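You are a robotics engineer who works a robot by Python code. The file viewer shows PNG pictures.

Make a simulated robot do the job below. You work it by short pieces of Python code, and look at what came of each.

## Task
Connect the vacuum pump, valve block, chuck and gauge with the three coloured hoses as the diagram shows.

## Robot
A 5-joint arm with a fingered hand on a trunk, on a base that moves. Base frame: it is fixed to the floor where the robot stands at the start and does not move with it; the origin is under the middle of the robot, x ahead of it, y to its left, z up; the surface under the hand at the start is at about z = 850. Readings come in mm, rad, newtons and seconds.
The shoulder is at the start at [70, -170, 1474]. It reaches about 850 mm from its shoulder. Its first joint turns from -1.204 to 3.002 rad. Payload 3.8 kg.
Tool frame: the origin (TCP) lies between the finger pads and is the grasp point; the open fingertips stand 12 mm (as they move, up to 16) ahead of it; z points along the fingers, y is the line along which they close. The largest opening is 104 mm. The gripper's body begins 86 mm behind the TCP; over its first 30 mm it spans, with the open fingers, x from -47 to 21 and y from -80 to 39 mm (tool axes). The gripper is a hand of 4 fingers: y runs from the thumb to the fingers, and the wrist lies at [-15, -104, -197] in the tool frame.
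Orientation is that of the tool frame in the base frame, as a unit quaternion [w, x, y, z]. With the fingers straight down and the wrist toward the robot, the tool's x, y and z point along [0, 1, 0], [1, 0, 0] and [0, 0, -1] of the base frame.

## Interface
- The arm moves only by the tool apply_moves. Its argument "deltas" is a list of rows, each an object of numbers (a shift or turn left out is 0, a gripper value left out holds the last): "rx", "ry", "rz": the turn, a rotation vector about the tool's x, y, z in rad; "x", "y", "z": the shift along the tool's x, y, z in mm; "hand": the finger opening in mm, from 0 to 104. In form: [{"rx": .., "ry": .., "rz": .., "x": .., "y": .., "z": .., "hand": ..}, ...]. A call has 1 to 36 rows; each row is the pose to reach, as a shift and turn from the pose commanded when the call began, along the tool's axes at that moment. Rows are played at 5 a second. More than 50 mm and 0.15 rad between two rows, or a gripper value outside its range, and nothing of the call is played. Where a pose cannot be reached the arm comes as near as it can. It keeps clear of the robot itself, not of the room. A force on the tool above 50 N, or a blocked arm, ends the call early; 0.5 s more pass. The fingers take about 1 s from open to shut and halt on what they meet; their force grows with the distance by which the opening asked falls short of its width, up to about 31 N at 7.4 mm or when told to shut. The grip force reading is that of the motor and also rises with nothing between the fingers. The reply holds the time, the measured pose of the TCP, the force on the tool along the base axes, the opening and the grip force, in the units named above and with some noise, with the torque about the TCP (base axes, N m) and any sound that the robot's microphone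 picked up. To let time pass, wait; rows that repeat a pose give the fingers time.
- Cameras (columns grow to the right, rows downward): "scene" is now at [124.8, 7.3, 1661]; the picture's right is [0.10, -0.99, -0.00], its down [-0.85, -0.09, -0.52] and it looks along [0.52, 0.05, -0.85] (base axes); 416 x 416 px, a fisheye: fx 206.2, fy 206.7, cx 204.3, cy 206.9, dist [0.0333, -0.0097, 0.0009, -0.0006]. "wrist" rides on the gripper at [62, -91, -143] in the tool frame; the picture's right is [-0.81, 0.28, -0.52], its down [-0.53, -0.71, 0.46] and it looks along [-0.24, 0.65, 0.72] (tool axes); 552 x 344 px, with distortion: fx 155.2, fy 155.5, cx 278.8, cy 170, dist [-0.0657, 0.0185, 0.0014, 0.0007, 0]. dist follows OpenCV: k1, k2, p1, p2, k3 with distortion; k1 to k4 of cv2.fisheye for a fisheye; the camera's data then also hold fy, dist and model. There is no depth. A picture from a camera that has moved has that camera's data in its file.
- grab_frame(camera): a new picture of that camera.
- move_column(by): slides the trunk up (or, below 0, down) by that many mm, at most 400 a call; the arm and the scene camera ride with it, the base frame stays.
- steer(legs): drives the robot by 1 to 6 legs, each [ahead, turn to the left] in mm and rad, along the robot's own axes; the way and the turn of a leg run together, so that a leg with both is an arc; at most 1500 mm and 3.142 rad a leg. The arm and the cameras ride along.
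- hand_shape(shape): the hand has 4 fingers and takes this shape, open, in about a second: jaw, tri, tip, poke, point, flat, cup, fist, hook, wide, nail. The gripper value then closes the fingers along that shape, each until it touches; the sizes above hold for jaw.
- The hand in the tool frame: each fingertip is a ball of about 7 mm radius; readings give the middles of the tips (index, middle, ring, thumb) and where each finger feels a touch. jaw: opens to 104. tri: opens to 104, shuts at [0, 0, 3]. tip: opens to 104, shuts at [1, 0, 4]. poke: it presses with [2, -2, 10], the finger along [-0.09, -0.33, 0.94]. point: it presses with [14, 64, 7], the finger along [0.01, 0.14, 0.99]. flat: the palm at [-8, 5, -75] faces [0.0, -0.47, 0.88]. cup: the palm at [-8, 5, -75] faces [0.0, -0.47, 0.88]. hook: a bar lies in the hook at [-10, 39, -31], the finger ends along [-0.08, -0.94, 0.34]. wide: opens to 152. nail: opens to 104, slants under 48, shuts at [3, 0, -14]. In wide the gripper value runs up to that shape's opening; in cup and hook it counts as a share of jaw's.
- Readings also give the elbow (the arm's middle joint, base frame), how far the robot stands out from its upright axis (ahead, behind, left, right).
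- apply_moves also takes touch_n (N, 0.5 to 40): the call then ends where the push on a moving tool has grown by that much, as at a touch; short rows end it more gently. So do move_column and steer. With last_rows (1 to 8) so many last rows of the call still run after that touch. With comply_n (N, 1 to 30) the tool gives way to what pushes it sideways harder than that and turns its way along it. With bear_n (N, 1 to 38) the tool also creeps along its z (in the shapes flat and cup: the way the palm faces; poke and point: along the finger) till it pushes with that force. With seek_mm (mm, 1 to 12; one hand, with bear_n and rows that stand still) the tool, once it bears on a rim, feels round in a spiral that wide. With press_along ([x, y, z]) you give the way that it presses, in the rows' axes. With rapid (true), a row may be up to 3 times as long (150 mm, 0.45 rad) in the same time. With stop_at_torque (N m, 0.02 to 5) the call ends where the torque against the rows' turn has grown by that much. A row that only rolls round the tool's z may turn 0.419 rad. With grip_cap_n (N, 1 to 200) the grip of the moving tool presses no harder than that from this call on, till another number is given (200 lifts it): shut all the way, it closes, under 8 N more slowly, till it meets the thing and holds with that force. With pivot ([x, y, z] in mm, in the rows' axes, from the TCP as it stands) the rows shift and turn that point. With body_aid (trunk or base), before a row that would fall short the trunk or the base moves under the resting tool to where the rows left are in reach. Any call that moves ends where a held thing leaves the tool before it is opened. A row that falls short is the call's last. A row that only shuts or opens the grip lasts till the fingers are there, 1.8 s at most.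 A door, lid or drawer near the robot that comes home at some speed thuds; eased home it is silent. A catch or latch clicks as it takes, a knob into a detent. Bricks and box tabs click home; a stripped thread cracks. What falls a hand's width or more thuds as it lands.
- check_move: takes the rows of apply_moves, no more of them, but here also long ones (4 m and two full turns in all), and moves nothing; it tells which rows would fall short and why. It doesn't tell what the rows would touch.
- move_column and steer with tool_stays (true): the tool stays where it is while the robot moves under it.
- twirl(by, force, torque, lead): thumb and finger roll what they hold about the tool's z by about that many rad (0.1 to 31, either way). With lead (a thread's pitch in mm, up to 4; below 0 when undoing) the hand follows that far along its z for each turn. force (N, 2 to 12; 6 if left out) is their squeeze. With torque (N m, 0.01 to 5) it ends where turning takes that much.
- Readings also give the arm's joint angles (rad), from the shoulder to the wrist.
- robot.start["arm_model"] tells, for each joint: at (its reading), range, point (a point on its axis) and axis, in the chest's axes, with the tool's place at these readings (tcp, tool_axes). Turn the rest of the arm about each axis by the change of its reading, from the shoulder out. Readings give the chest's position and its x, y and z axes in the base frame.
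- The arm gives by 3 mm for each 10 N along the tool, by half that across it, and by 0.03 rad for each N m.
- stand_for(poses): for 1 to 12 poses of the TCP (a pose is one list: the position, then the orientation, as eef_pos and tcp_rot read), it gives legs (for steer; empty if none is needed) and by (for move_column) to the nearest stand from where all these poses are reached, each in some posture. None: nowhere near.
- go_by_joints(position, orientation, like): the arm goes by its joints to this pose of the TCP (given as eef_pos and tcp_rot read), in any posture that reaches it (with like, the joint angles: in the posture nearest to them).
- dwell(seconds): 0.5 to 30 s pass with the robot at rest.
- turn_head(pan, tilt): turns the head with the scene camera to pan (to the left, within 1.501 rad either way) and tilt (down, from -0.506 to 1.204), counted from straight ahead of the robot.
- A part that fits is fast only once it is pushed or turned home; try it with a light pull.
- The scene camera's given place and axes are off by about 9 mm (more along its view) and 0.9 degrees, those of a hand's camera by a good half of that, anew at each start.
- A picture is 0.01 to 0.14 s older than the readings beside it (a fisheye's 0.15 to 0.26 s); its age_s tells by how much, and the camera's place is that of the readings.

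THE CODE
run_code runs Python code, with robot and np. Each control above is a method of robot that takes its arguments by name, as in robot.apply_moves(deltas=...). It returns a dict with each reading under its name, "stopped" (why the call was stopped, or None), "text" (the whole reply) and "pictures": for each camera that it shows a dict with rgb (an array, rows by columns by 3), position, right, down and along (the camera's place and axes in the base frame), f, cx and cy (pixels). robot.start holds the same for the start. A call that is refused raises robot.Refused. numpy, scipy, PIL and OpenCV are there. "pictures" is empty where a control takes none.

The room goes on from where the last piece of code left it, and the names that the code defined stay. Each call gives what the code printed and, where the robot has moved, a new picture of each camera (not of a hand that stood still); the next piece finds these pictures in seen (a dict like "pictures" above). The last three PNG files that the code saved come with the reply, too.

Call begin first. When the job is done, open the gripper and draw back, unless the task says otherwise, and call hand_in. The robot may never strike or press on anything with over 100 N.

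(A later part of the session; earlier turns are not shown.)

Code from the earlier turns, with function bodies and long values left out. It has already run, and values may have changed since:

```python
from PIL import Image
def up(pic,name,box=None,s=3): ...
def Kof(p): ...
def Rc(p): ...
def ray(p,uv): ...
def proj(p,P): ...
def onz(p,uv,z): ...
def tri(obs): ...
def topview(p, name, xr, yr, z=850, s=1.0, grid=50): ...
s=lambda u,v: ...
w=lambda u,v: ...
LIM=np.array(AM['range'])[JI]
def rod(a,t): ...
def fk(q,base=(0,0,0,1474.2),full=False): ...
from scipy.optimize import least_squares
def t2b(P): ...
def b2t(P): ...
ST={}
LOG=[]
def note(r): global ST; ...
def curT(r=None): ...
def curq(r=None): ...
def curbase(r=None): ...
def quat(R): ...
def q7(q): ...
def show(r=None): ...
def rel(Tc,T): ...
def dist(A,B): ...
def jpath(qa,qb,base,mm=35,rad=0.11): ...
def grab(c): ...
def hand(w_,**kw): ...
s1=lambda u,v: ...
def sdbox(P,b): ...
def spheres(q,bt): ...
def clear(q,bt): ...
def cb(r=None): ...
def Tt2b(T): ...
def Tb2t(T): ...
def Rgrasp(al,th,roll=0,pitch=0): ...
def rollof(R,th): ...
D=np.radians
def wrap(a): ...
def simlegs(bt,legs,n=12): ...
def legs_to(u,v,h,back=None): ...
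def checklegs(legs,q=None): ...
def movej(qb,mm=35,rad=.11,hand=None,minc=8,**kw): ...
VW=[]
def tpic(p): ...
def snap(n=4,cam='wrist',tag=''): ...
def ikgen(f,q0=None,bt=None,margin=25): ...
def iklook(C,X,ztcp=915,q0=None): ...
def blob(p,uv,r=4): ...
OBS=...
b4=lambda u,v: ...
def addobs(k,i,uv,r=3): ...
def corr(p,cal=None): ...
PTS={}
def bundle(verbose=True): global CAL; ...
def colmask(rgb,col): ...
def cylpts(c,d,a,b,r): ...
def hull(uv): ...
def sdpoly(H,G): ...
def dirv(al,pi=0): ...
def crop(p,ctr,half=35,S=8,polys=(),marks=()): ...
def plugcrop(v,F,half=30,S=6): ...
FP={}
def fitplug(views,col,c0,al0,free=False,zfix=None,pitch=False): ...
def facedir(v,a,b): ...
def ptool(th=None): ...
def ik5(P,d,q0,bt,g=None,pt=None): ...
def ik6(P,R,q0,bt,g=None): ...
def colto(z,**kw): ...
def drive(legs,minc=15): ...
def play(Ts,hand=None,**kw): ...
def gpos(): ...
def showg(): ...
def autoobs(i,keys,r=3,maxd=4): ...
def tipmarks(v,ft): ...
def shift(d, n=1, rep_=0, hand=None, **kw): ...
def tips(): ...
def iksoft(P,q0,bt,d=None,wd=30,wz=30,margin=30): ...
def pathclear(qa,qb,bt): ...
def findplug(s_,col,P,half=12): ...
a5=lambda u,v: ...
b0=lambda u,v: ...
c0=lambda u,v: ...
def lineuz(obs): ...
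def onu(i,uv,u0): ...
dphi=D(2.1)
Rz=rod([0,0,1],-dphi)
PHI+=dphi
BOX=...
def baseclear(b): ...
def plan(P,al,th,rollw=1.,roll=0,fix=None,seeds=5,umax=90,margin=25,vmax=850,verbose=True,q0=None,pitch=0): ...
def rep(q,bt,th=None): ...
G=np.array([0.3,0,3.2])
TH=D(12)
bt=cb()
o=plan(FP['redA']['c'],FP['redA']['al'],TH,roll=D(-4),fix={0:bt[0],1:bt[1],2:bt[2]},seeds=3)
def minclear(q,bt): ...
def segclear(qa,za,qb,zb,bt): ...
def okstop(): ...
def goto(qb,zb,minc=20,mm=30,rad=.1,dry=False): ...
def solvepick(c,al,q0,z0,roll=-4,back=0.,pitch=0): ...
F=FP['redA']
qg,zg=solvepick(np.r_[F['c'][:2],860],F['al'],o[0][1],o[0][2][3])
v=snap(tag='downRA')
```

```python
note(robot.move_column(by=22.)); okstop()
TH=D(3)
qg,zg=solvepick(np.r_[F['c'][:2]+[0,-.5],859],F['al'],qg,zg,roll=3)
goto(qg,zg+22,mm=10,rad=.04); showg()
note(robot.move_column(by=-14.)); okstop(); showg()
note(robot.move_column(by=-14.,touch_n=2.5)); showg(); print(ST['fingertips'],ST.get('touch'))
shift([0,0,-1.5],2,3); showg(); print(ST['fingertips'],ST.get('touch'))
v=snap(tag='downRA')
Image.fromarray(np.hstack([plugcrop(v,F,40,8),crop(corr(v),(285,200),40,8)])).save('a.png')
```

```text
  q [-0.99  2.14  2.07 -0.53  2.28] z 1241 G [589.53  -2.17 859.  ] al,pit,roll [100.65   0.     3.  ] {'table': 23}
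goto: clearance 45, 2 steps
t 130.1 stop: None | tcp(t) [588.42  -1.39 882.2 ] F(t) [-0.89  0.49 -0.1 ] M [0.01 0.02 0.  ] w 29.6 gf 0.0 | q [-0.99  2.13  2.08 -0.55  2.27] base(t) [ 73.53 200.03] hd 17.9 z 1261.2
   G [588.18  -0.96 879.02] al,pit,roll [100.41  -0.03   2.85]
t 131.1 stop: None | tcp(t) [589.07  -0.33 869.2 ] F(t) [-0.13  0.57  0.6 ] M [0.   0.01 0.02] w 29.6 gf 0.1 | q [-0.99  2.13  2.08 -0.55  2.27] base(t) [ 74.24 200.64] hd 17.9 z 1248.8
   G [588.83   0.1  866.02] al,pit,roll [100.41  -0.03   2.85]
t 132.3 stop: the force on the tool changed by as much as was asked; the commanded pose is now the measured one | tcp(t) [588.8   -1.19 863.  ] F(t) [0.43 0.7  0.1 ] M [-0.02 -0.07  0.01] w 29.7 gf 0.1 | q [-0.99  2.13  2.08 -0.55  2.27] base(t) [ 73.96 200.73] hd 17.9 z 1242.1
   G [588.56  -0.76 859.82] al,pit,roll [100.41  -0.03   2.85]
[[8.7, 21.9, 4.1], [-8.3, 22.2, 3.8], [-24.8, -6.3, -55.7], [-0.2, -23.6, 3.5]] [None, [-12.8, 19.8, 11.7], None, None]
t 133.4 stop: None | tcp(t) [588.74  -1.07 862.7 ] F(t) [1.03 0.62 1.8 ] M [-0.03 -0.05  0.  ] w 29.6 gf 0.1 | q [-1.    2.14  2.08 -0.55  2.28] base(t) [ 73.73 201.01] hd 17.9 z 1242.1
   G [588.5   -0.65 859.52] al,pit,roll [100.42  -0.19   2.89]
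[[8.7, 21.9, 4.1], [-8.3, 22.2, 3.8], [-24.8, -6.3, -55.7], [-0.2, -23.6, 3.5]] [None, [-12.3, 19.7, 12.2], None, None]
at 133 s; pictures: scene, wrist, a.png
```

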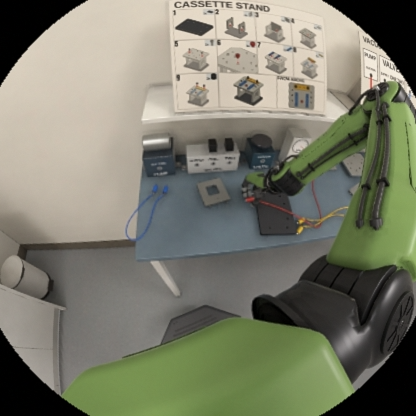

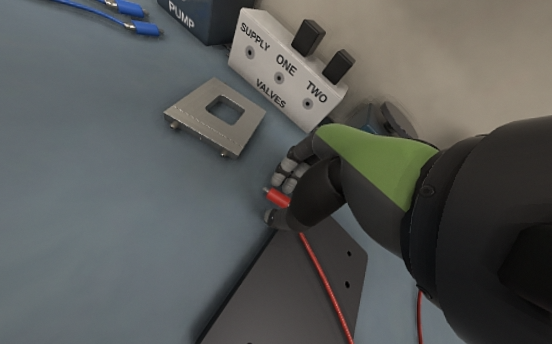

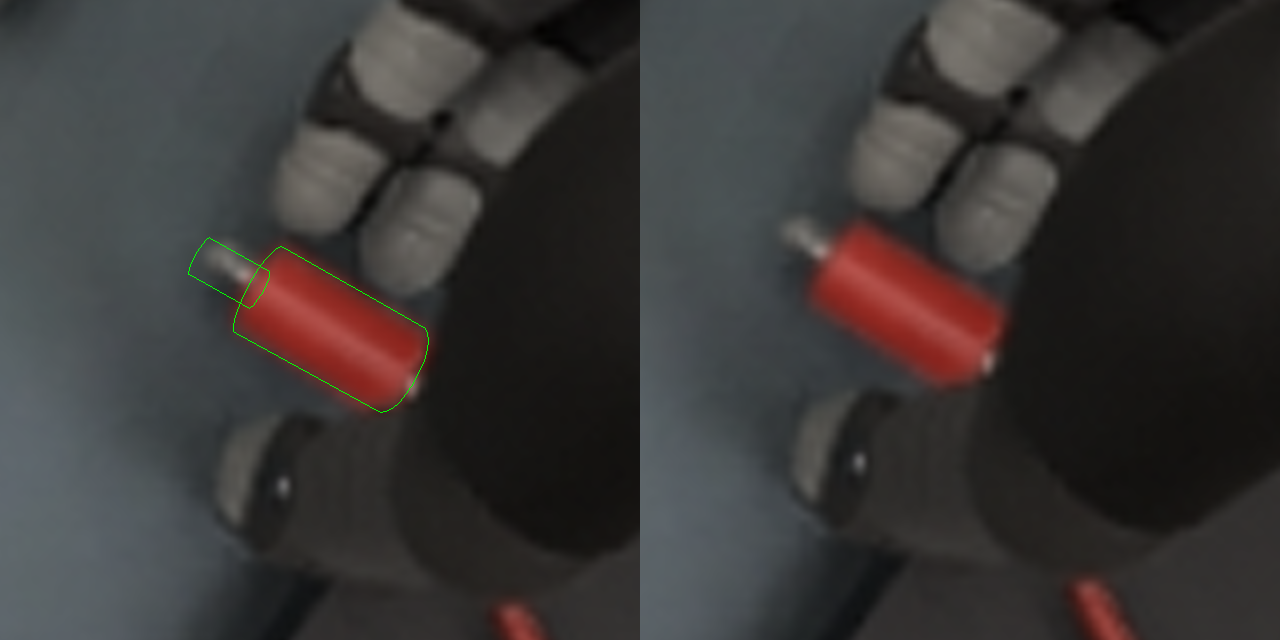

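```python
def tips(): print('   w',ST['gripper_width'],'gf',ST['grip_force'],'tips',[ST['fingertips'][i] for i in (0,1,3)],'touch',ST.get('touch'))
def squeeze(cap,n=3): note(robot.apply_moves(deltas=[{'hand':0.}]*n,grip_cap_n=cap)); tips()
squeeze(6,4); v1=snap(n=2); squeeze(15); squeeze(25); showg(); v2=snap(n=2)
shift([0,0,8],2,2); showg(); tips(); squeeze(25); v3=snap(n=2)
Image.fromarray(np.hstack([crop(corr(v),(280,200),30,8) for v in (v1,v2,v3)])).save('a.png')
```

```text
w 6.8 gf 6.3 tips [[8.6, 11.8, 3.7], [-9.0, 11.0, 4.5], [-0.3, -11.5, 3.6]] touch [[9.2, 8.1, 5.7], [-7.8, 6.0, 1.4], None, [-0.1, -7.8, 3.4]]
   w 6.7 gf 15.1 tips [[9.6, 10.9, 4.0], [-8.6, 9.6, 4.3], [-0.3, -11.5, 3.6]] touch [[9.0, 6.2, 4.5], [-8.0, 5.9, 1.8], None, [0.6, -7.4, 2.2]]
   w 5.6 gf 25.0 tips [[8.5, 11.6, 4.1], [-6.5, 9.4, 3.7], [0.1, -10.9, 2.6]] touch [[6.7, 8.3, 5.1], [-5.0, 6.7, 2.0], None, [1.0, -5.3, 2.0]]
t 137.2 stop: None | tcp(t) [588.78  -2.24 862.9 ] F(t) [-0.03  0.22 -0.3 ] M [ 0.05 -0.04 -0.02] w 5.6 gf 25.0 | q [-1.    2.14  2.08 -0.54  2.28] base(t) [ 73.89 200.86] hd 17.9 z 1242.1
   G [588.54  -1.81 859.72] al,pit,roll [100.32  -0.15   3.05]
t 137.8 stop: None | tcp(t) [589.29   0.02 864.8 ] F(t) [ 0.66  0.42 -0.2 ] M [-0.01 -0.01  0.01] w 5.6 gf 24.9 | q [-0.99  2.13  2.08 -0.55  2.27] base(t) [ 73.99 200.83] hd 17.9 z 1242.1
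   G [589.05   0.46 861.62] al,pit,roll [100.41   0.13   2.81]
   w 5.6 gf 24.9 tips [[8.5, 11.6, 4.1], [-6.5, 9.4, 3.7], [0.1, -10.9, 2.6]] touch [[7.3, 7.2, 5.8], [-4.9, 5.7, 1.4], None, [1.0, -6.3, 1.9]]
   w 5.6 gf 25.1 tips [[6.6, 11.8, 4.1], [-8.2, 9.5, 3.0], [0.1, -10.9, 2.6]] touch [[7.6, 8.4, 5.0], [-8.1, 6.4, 1.8], None, [0.0, -6.1, 2.0]]
at 139 s; pictures: scene, wrist, a.png
```

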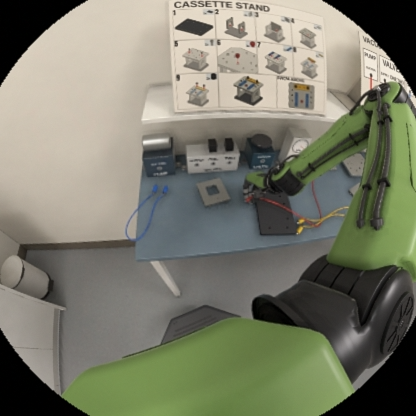

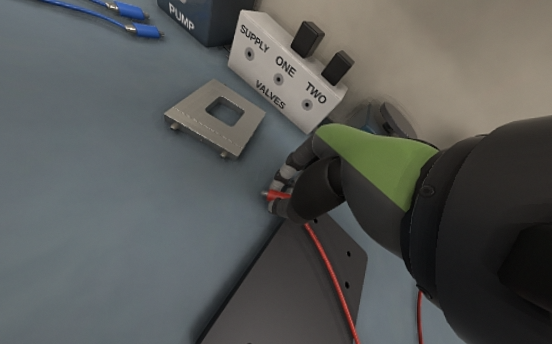

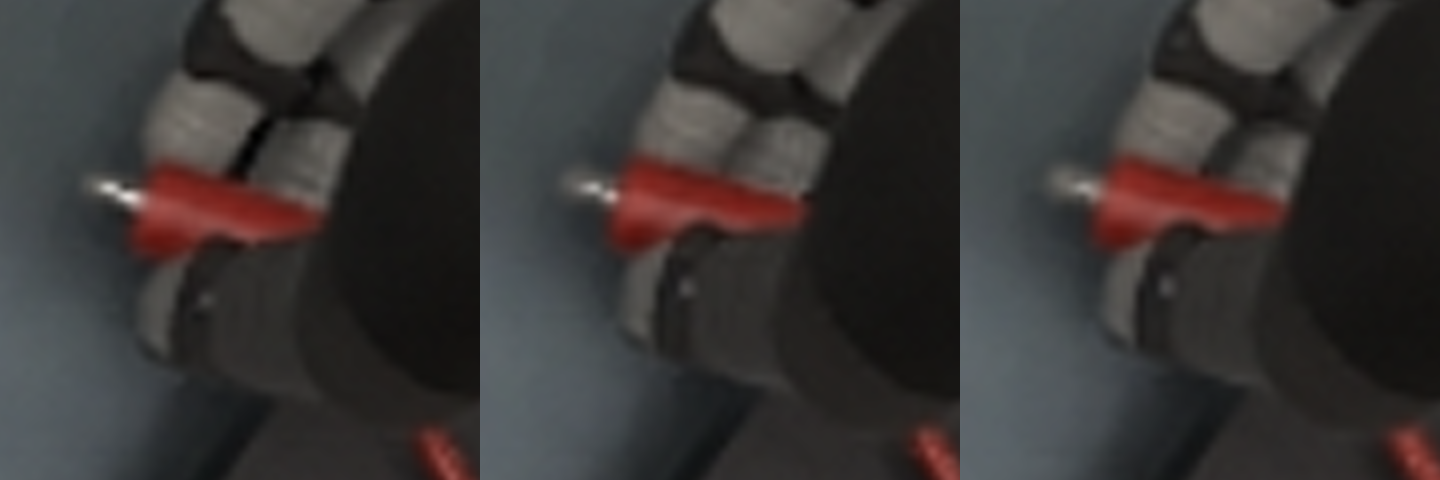

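```python
note(robot.move_column(by=22.)); okstop(); showg(); tips()
bt=cb()
for P,al in [((520,25,882),105),((450,35,880),115),((385,30,866),120),((470,40,859),100)]:
    print(P,al); plan(P,D(al),TH,roll=D(3),rollw=.3,fix={0:bt[0],1:bt[1],2:bt[2]},seeds=2,q0=curq())
```

```text
Traceback (most recent call last):
  File "code41", line 2, in <module>
    note(robot.move_column(by=22.)); okstop(); showg(); tips()
                                     ~~~~~~^^
  File "code37", line 7, in okstop
    if ST['stopped']: raise RuntimeError('stopped: '+ST['stopped'])
                      ^^^^^^^^^^^^^^^^^^^^^^^^^^^^^^^^^^^^^^^^^^^^^
RuntimeError: stopped: the held thing left the tool; the commanded pose is now the measured one
at 140 s; pictures: scene, wrist
```

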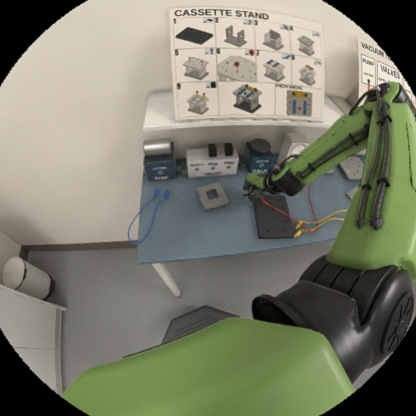

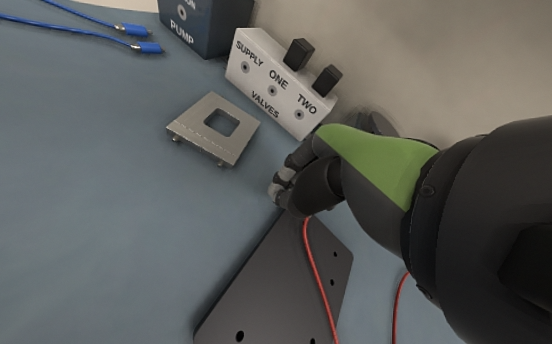

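```python
print(ST['text']); s_=snap(cam='scene'); v=snap()
Image.fromarray(np.hstack([crop(s_,proj(s_,gpos()),35,10),crop(corr(v),(295,200),35,10)])).save('a.png')
```

```text
time_s: 140.0
eef_pos: [561.2, 177.6, 887.2]
tcp_rot: [-0.036, 0.515, 0.856, -0.007]
ft_force: [-0.4, -0.5, 0.4]
moment: [0.01, -0.03, 0.0]
gripper_width: 1.6
grip_force: 22.9
shape: tri
fingertips: [[8.1, 6.3, 2.7], [-9.3, 3.5, 0.6], [-25.1, -4.8, -66.3], [0.8, 0.5, 0.4]]
joint angles: [-0.991, 2.133, 0.0, 2.079, 0.0, -0.545, 2.271]
elbow: [469.7, -19.6, 1339.2]
trunk travel left (down, up): [-719.0, 221.0]
robot x, y, heading: [8.1, 212.3, 0.619]
stands out: [476.0, 272.0, 309.0, 536.0]
chest position: [9.4, 213.7, 1265.4]
chest axes: [[0.8144, 0.5804, 0.0002], [-0.5804, 0.8144, 0.0002], [0.0, -0.0003, 1.0]]
head pan, tilt: [-0.45, 1.002]
stopped: the held thing left the tool; the commanded pose is now the measured one
at 141 s; pictures: a.png
```

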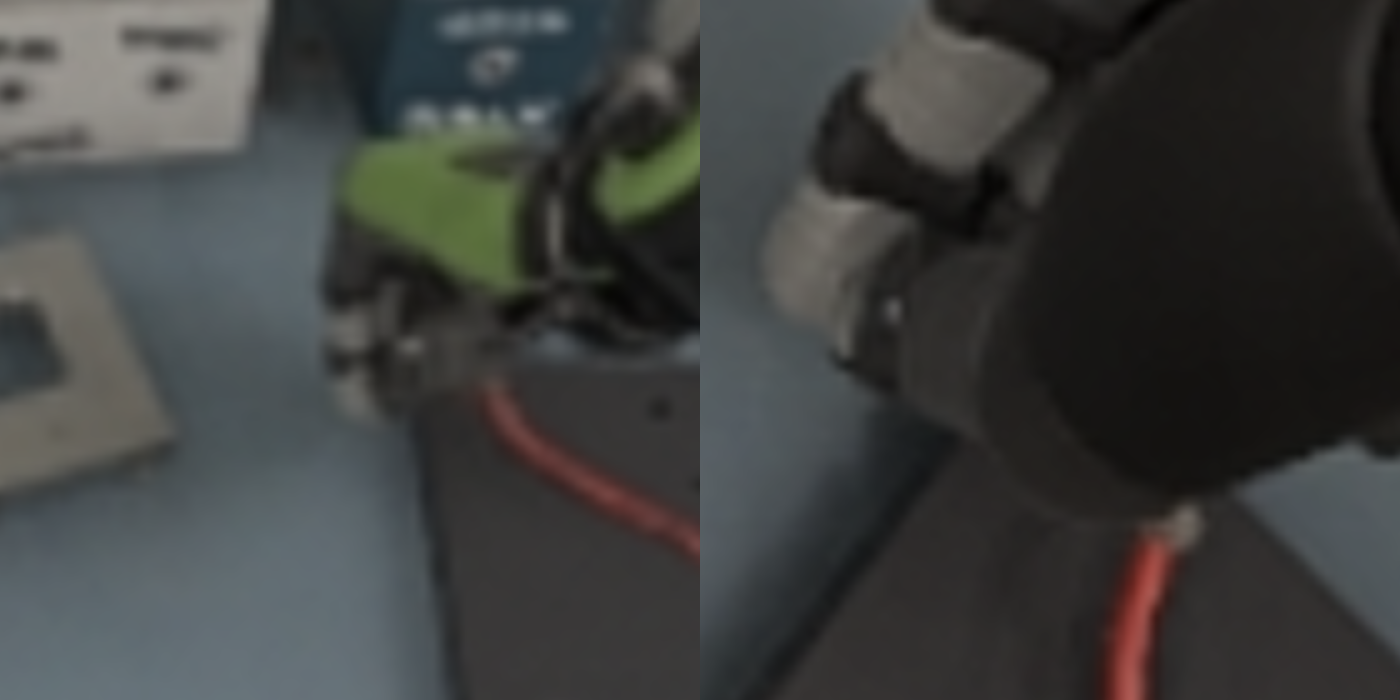

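```python
note(robot.move_column(by=50.)); okstop(); hand(30,grip_cap_n=5)
note(robot.hand_shape(shape='nail')); hand(26); print(ST['fingertips'])
q,_=ik5(gpos()+[0,-70,0],dirv(D(100)),curq(),cb()); rep(q,cb()); movej(q); okstop(); note(robot.dwell(seconds=.5))
v=snap(tag='lookRA'); up(v,'a.png',(100,80,450,344),4)
```

```text
[[1.4, 19.5, -13.8], [-9.0, -4.1, -48.2], [-26.1, -6.7, -55.6], [2.5, -21.1, -15.3]]
  q [-0.81  1.62  2.01 -0.5   1.75] z 1315 G [595.82 -62.32 922.84] al,pit,roll [99.64 -0.55 -7.02] {}
at 148 s; pictures: scene, wrist, a.png
```

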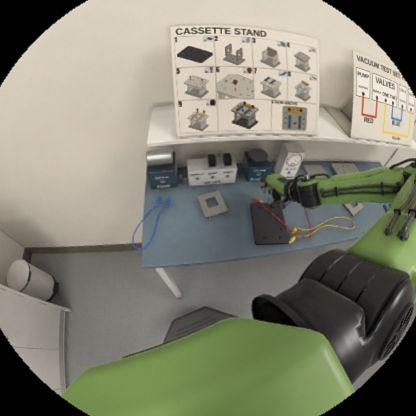

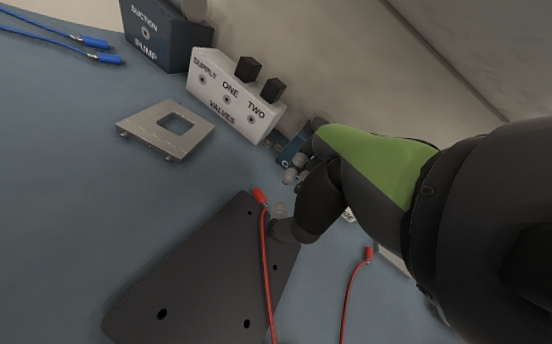

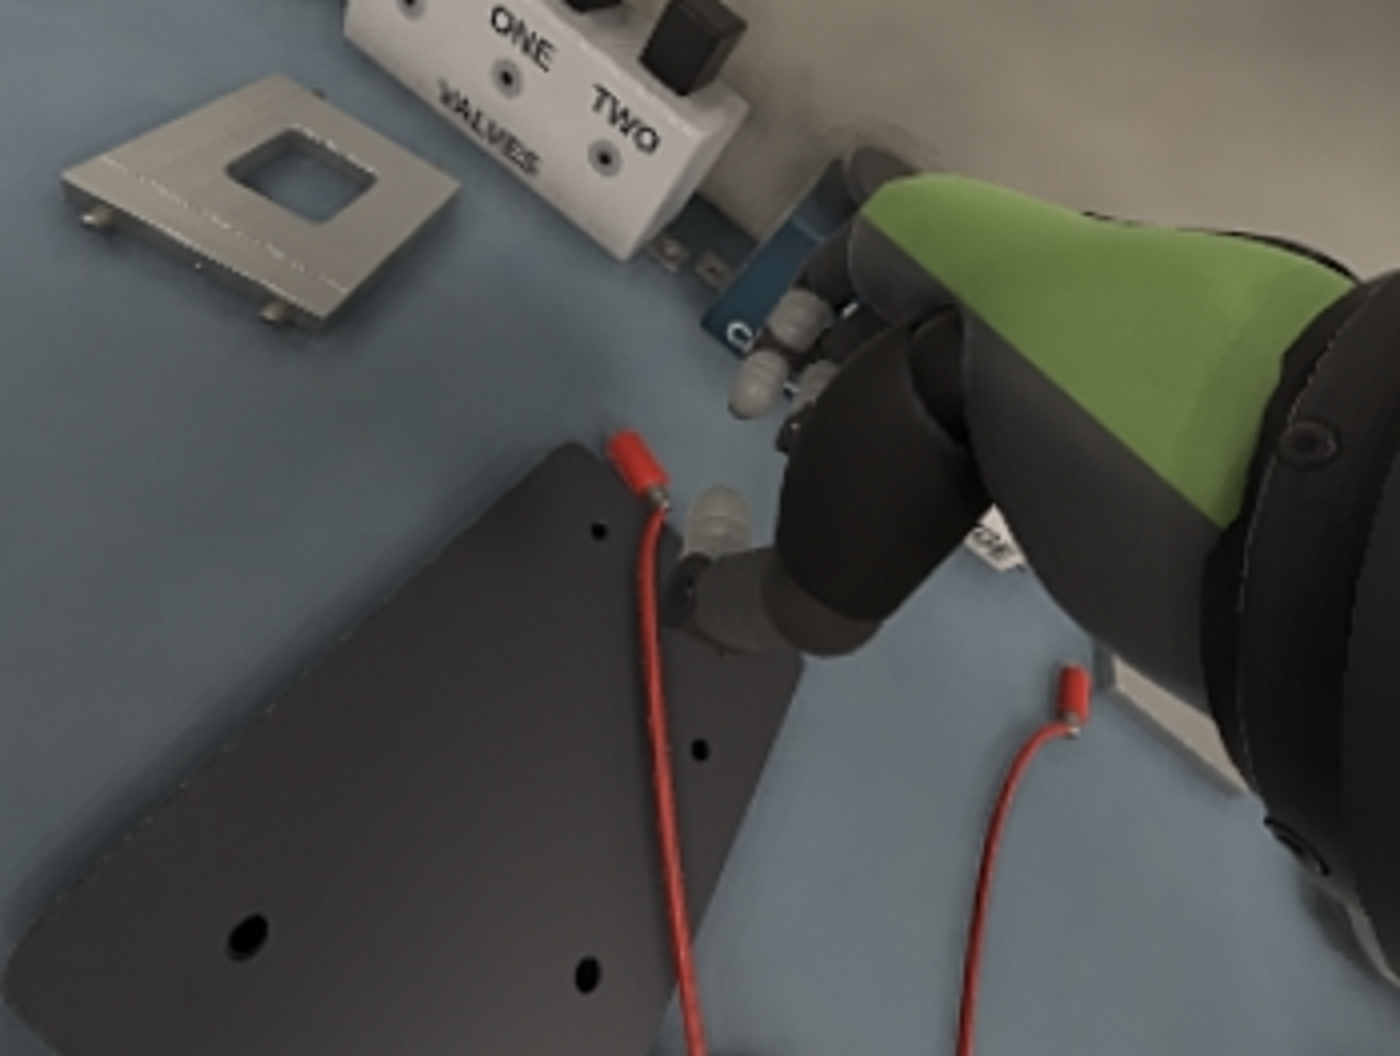

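```python
i0=len(VW)-1; b_=lambda u,v:(100+u/4-.375,80+v/4-.375)
X=onz(corr(VW[i0]),b_(638,461),859); print(X)
def lookfrom(P,al,th=None,pitch=0):
    q=iksoft(P,curq(),cb(),d=dirv(D(al),D(pitch)),wd=60,wz=10,margin=25); rep(q,cb())
    if movej(q) is None: raise RuntimeError('no')
    okstop(); note(robot.dwell(seconds=.5)); snap(tag='look'); return len(VW)-1
i1=lookfrom((640,-105,905),80); i2=lookfrom((575,-80,915),40)
for i in (i0,i1,i2): autoobs(i,['sup','one','two','chuck','gauge'][:3] if i==i0 else [],maxd=3)
Image.fromarray(np.hstack([crop(corr(VW[i]),proj(corr(VW[i]),X),45,6) for i in (i0,i1,i2)])).save('a.png')
```

```text
[635.53 -54.83 859.  ]
  q [-1.04  1.98  1.77 -0.39  2.42] z 1318 G [ 636.89 -106.69  911.22] al,pit,roll [82.15  3.54  1.44] {'inst': 51, 'gauge': 57, 'disc': 48}
SHORT (np.float64(50.87157528097825), np.float64(0.2879230599574645)) time_s: 149.7
eef_pos: [594.4, 111.7, 923.9]
tcp_rot: [0.005, 0.539, 0.84, 0.054]
ft_force: [-0.4, 0.4, -0.4]
moment: [0.02, -0.02, -0.01]
gripper_width: 26.2
grip_force: 0.0
shape: nail
fingertips: [[1.4, 19.5, -13.8], [-8.5, -3.4, -46.9], [-26.1, -6.7, -55.6], [2.5, -21.1, -15.3]]
joint angles: [-
Traceback (most recent call last):
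  File "code44", line 8, in <module>
    i1=lookfrom((640,-105,905),80); i2=lookfrom((575,-80,915),40)
  File "code44", line 6, in lookfrom
    if movej(q) is None: raise RuntimeError('no')
                         ^^^^^^^^^^^^^^^^^^^^^^^^
RuntimeError: no
at 150 s; pictures: scene, wrist
```

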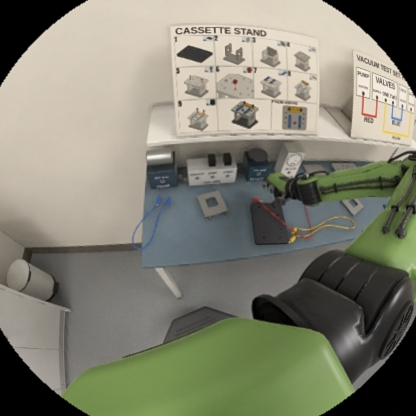

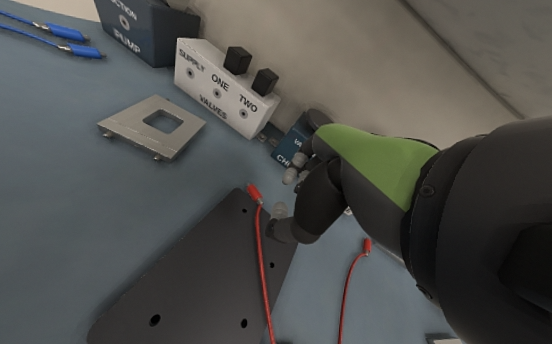

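```python
print(ST['text']); showg()
T=fk(curq(),curbase()); print(dist(T,curT()))
qs,Ts=jpath(curq(),np.array([-1.04,1.98,1.77,-0.39,2.42]),curbase(),35,.11)
print(robot.check_move(deltas=[rel(curT(),T) for T in Ts])['text'])
for l in LOG[-60:]:
    if 'reach' in l['text']: print(l['time_s'],[x for x in l['text'].split('\n') if 'reach' in x])
```

```text
time_s: 149.7
eef_pos: [594.4, 111.7, 923.9]
tcp_rot: [0.005, 0.539, 0.84, 0.054]
ft_force: [-0.4, 0.4, -0.4]
moment: [0.02, -0.02, -0.01]
gripper_width: 26.2
grip_force: 0.0
shape: nail
fingertips: [[1.4, 19.5, -13.8], [-8.5, -3.4, -46.9], [-26.1, -6.7, -55.6], [2.5, -21.1, -15.3]]
joint angles: [-0.841, 1.681, 0.0, 1.974, 0.0, -0.494, 1.852]
elbow: [402.9, -134.7, 1319.3]
out of reach, approached as far as the arm can: row 1 (row 1: the arm can't take that pose from this posture; short by 8.0 mm and 0.035 rad)
joints allow a turn about the tool's z of: [0.0, 0.0]
trunk travel left (down, up): [-769.0, 171.0]
robot x, y, heading: [8.1, 212.3, 0.619]
stands out: [476.0, 272.0, 309.0, 574.0]
chest position: [10.4, 214.2, 1315.1]
chest axes: [[0.8144, 0.5803, 0.0001], [-0.5803, 0.8144, 0.0003], [0.0001, -0.0003, 1.0]]
head pan, tilt: [-0.45, 1.002]
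t 149.7 stop: None | tcp(t) [600.35 -73.26 923.9 ] F(t) [-0.26  0.5  -0.4 ] M [ 0.01 -0.03 -0.01] w 26.2 gf 0.0 | q [-0.84  1.68  1.97 -0.49  1.85] base(t) [ 74.68 201.03] hd 17.9 z 1315.1
   G [600.6  -72.76 920.73] al,pit,roll [96.88 -0.13 -5.52]
(np.float64(1.6460623421413276), np.float64(0.0015702175334929055))
every row is in reach
fingertips at the last pose, as now bent (base frame): [[660.0, 95.0, 925.0], [640.0, 77.0, 957.0], [640.0, 60.0, 964.0], [620.0, 88.0, 927.0]]
137.8 ["out of reach, approached as far as the arm can: row 2 (row 2: the arm can't take that pose from this posture; short by 4.0 mm and 0.0 rad)"]
149.7 ["out of reach, approached as far as the arm can: row 1 (row 1: the arm can't take that pose from this posture; short by 8.0 mm and 0.035 rad)"]
at 150 s; pictures: scene, wrist
```

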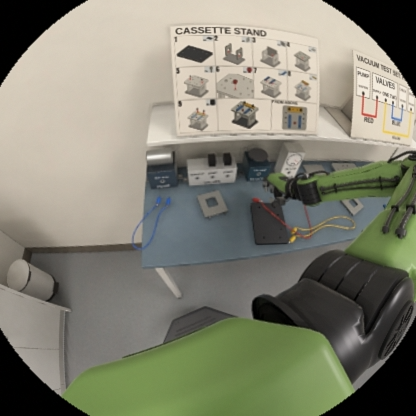

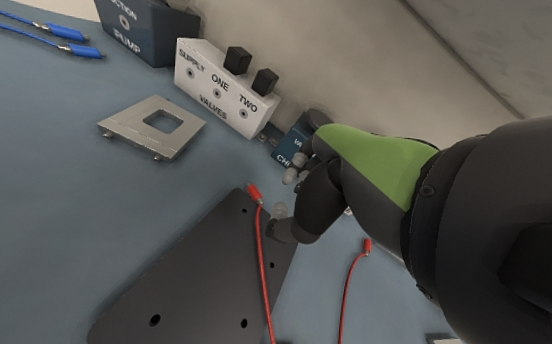

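```python
def playq(qs,hand=None,**kw):
    r=None
    for i in range(0,len(qs),36):
        b=curbase(); Tc=fk(curq(),b); rows=[rel(Tc,fk(q,b)) for q in qs[i:i+36]]
        if hand is not None:
            for w_ in rows: w_['hand']=float(hand)
        r=note(robot.apply_moves(deltas=rows,**kw))
        if r['stopped']: print('STOPPED',r['stopped']); break
        if 'out of reach' in r['text']: print('SHORT',[x for x in r['text'].split('\n') if 'reach' in x]); return None
    return r
def movej(qb,mm=30,rad=.1,hand=None,minc=8,dq=.08,tries=3,**kw):
    qb=np.array(qb,float)
    for t in range(tries):
        qa=curq(); qs,Ts=jpath(qa,qb,curbase(),mm,rad); n=max(len(qs),int(np.ceil(np.abs(qb-qa).max()/dq))); qs=[qa+(qb-qa)*k/n for k in range(1,n+1)]
        bt=cb(); m=min(minclear(q,bt) for q in qs)
        if m<minc: print('NOT MOVED, clearance',m); return None
        r=playq(qs,hand=hand,**kw)
        if r is not None: return r
        dq*=.6
    return None
i1=lookfrom((640,-105,905),80); showg(); i2=lookfrom((575,-80,915),40); showg()
Image.fromarray(np.hstack([crop(corr(VW[i]),proj(corr(VW[i]),X),45,6) for i in (i0,i1,i2)])).save('a.png')
```

```text
q [-1.03  1.98  1.78 -0.41  2.41] z 1315 G [ 637.89 -106.21  909.23] al,pit,roll [81.89  2.96  0.72] {'inst': 50, 'gauge': 57, 'disc': 48}
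t 152.4 stop: None | tcp(t) [ 636.38 -106.19  913.3 ] F(t) [ 0.48 -0.47  1.2 ] M [-0.02 -0.02  0.  ] w 26.2 gf 0.0 | q [-1.03  1.97  1.79 -0.41  2.41] base(t) [ 74.75 200.9 ] hd 17.9 z 1315.1
   G [ 636.42 -105.56  910.15] al,pit,roll [82.07  3.09  0.79]
  q [-0.95  1.7   2.14 -0.93  2.6 ] z 1315 G [571.81 -83.72 917.54] al,pit,roll [55.69 14.88 -2.52] {}
t 154.7 stop: None | tcp(t) [569.61 -86.48 919.5 ] F(t) [-0.    0.32 -0.1 ] M [-0.01 -0.01  0.01] w 26.2 gf 0.1 | q [-0.95  1.7   2.14 -0.94  2.59] base(t) [ 73.31 199.68] hd 17.9 z 1314.9
   G [570.43 -85.52 916.54] al,pit,roll [55.87 14.64 -2.54]
at 155 s; pictures: scene, wrist, a.png
```

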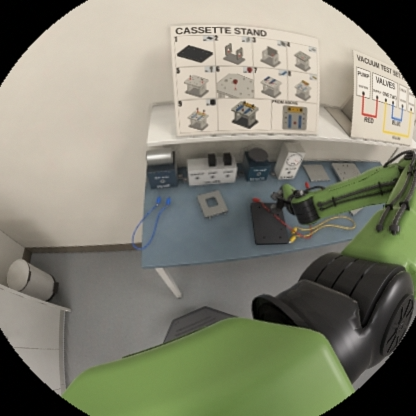

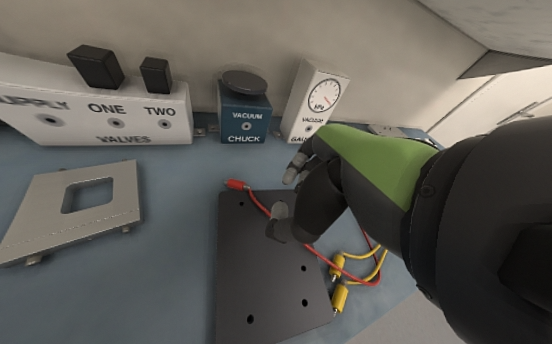

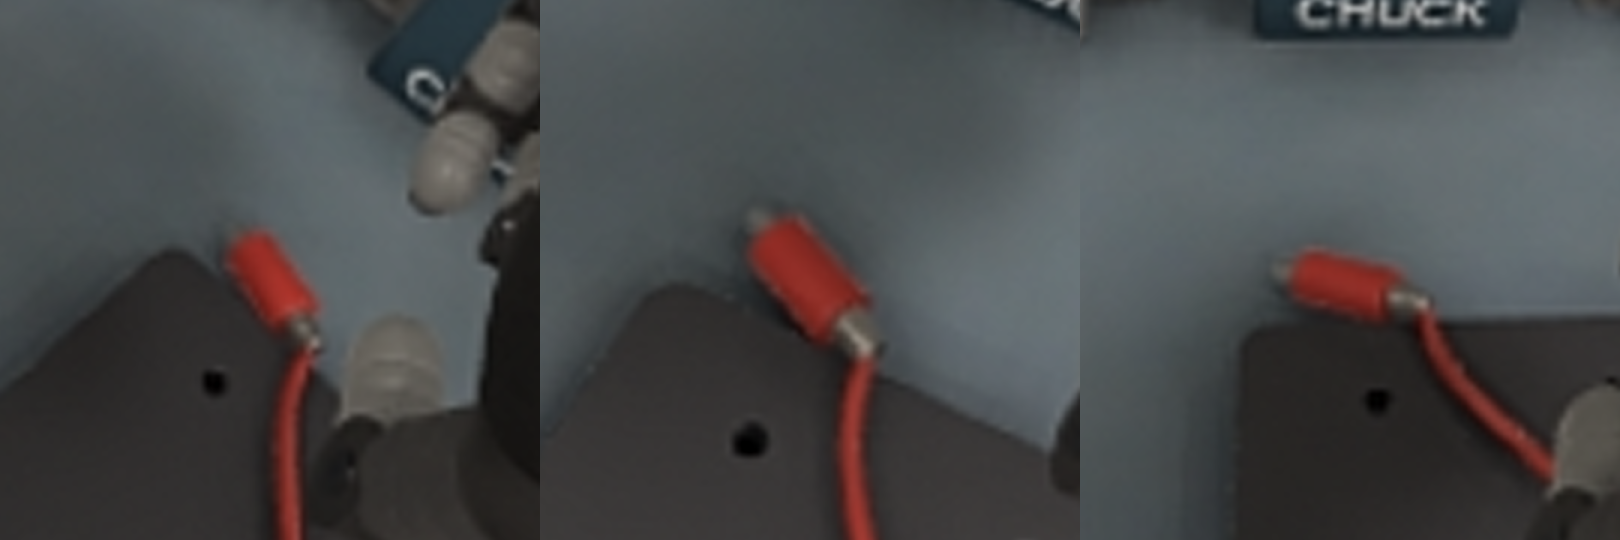

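```python
autoobs(i2,['one','two','chuck','h1'],maxd=3); autoobs(i1,['h1'],maxd=3); bundle()
F=fitplug([VW[i] for i in (i0,i1,i2)],'red',X,D(70),pitch=True); FP['redA']=F; print(F,np.degrees([F['al'],F['pitch']]))
v=VW[i2]
def toolx(v,uv,x0):
    p_=corr(v); Ti=np.linalg.inv(v['T']); o=Ti[:3,:3]@p_['position']+Ti[:3,3]; d=Ti[:3,:3]@ray(p_,uv); return o+d*(x0-o[0])/d[0]
im=crop(corr(v),(300,195),55,9,marks=tipmarks(v,[ST['fingertips'][0],ST['fingertips'][3]]))
marks=[[2,y,z] for y in range(-60,61,10) for z in range(-60,1,10)]
im2=crop(corr(v),(300,195),55,9,marks=tipmarks(v,marks),polys=[np.array(tipmarks(v,[[2,0,0],[2,0,-60]])),np.array(tipmarks(v,[[2,-60,-10],[2,60,-10]]))])
Image.fromarray(np.hstack([im,im2])).save('a.png')
_=topview(corr(VW[i2]),'b.png',(400,740),(-280,80),862,3,50)
```

```text
obs one 32 [-0.23  0.21]
  obs two 32 [-0.28 -0.27]
  obs chuck 32 [-0.68  0.1 ]
  obs h1 32 [-0.29 -0.8 ]
  obs h1 31 [ 1.56 -1.34]
CAL [-1.07  2.64  1.35  0.39  1.3  -0.12] sd [0.31 0.35 0.39 0.13 0.06 0.08] rms 0.537368989040226
gauge [ 732.03 -223.68  894.95] [(0, [0.2, 0.4]), (1, [-0.2, -0.4]), (2, [-0.6, 0.6]), (3, [0.1, -0.3]), (6, [-0.5, -0.2]), (7, [0.6, -0.1]), (20, [0.8, -0.0])]
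chuck [735.05 -85.95 894.46] [(0, [0.2, 0.3]), (3, [-0.4, -0.6]), (4, [-0.3, 0.6]), (6, [-0.2, -0.6]), (7, [0.3, -0.2]), (32, [0.5, -0.2])]
two [734.16  43.78 895.96] [(0, [0.0, 0.3]), (5, [0.9, -0.8]), (4, [-1.2, -0.0]), (19, [-0.0, -0.1]), (20, [1.0, -0.4]), (21, [-0.4, 0.6]), (22, [0.4, 0.4]), (32, [0.1, 0.0])]
one [737.23 103.83 894.97] [(0, [0.0, 0.3]), (5, [0.4, -0.9]), (4, [-0.4, 0.8]), (19, [-0.1, -0.4]), (20, [0.2, 0.1]), (22, [0.6, 0.3]), (32, [0.1, -0.3])]
sup [739.35 164.11 894.13] [(0, [0.1, 0.5]), (5, [0.1, -0.7]), (19, [-0.1, -0.4]), (22, [0.5, 0.4])]
h1 [595.91 -53.97 864.  ] [(0, [-0.0, 0.4]), (4, [0.5, 0.1]), (5, [-0.1, -1.8]), (19, [-0.1, -0.6]), (32, [0.2, 0.4]), (31, [-1.2, 0.8])]
h2 [ 587.93 -114.01  863.84] [(0, [0.2, 0.4]), (4, [-0.6, 0.1]), (5, [0.3, -1.5]), (19, [-0.5, 0.2]), (21, [0.0, 0.7])]
h3 [ 552.13 -116.82  867.74] [(0, [-0.2, -0.0]), (4, [-0.1, -0.0]), (19, [-0.4, 1.1]), (20, [1.5, -0.7]), (21, [-0.2, 0.7])]
{'c': array([634.62, -53.4 , 857.42]), 'al': 1.0888769564007545, 'L': 24.99892228859683, 'r': 7.001312385203653, 'pitch': 0.06647701931917449, 'rms': 0.146} [62.39  3.81]
at 155 s; pictures: a.png, b.png
```

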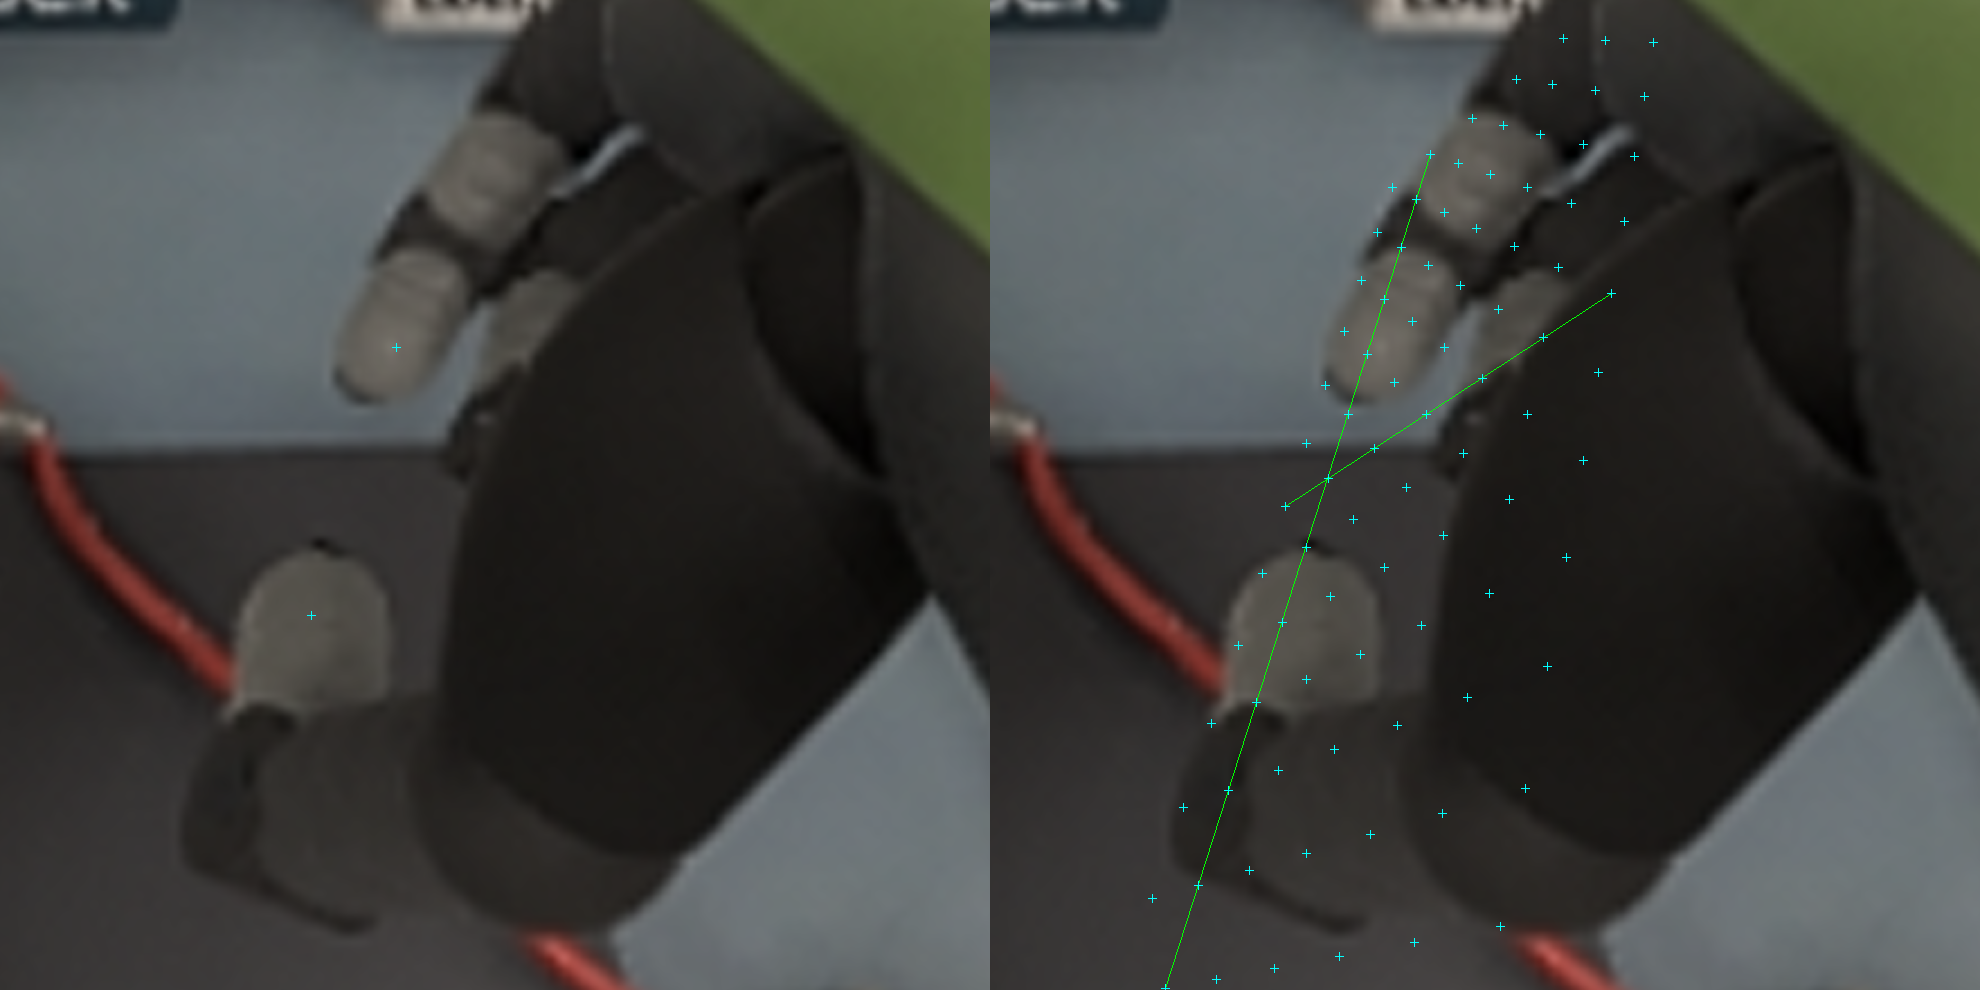

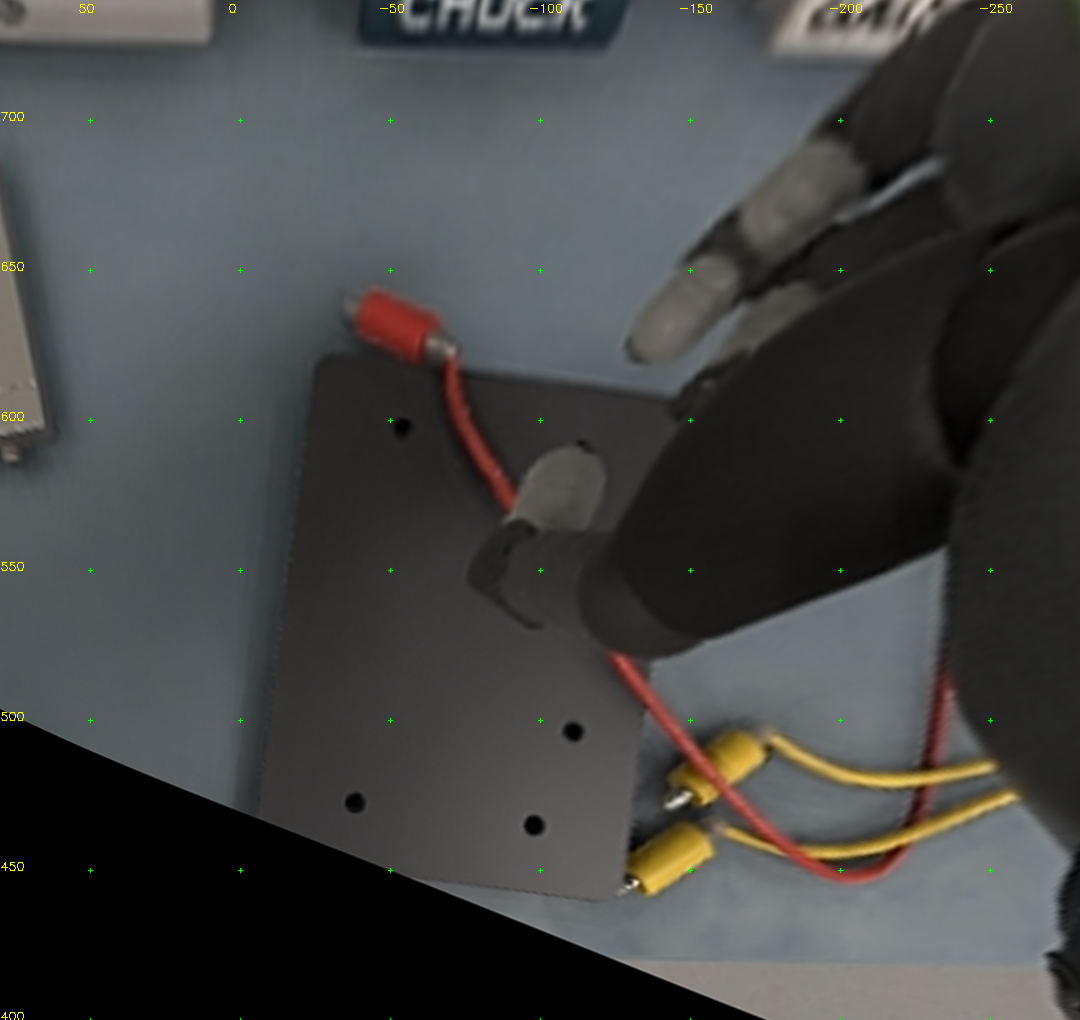

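```python
note(robot.hand_shape(shape='tip')); hand(26); G=np.array([0.2,-0.5,3.4]); TH=D(8)
bt=cb()
for P in [(482,-272,860),(580,-288,860)]:
    print(P); o=plan(P,D(85),TH,roll=D(-2),rollw=.5,fix={0:bt[0],1:bt[1],2:bt[2]},seeds=3)
q=iksoft((490,-345,915),curq(),bt,d=dirv(D(80)),wd=40,wz=10); rep(q,bt); movej(q); okstop(); note(robot.dwell(seconds=.5)); v=snap(tag='look')
up(v,'a.png',(60,80,400,344),4); _=topview(corr(v),'b.png',(400,740),(-420,-80),856,3,50)
```

```text
(482, -272, 860)
  c0.2 q [-0.83  1.13  1.29  0.13  1.52] base 74 201 18 z1400 al,pit,roll [85.    0.   -1.51] {'table': 22}
(580, -288, 860)
  c0.1 q [-0.87  1.44  1.27  0.16  1.83] base 74 201 18 z1314 al,pit,roll [85. -0. -2.] {'table': 22}
  q [-1.03  1.49  1.85 -1.41  2.  ] z 1316 G [ 493.24 -342.99  910.44] al,pit,roll [ 36.65 -35.68 -28.21] {'table': 59}
at 161 s; pictures: scene, wrist, a.png, b.png
```

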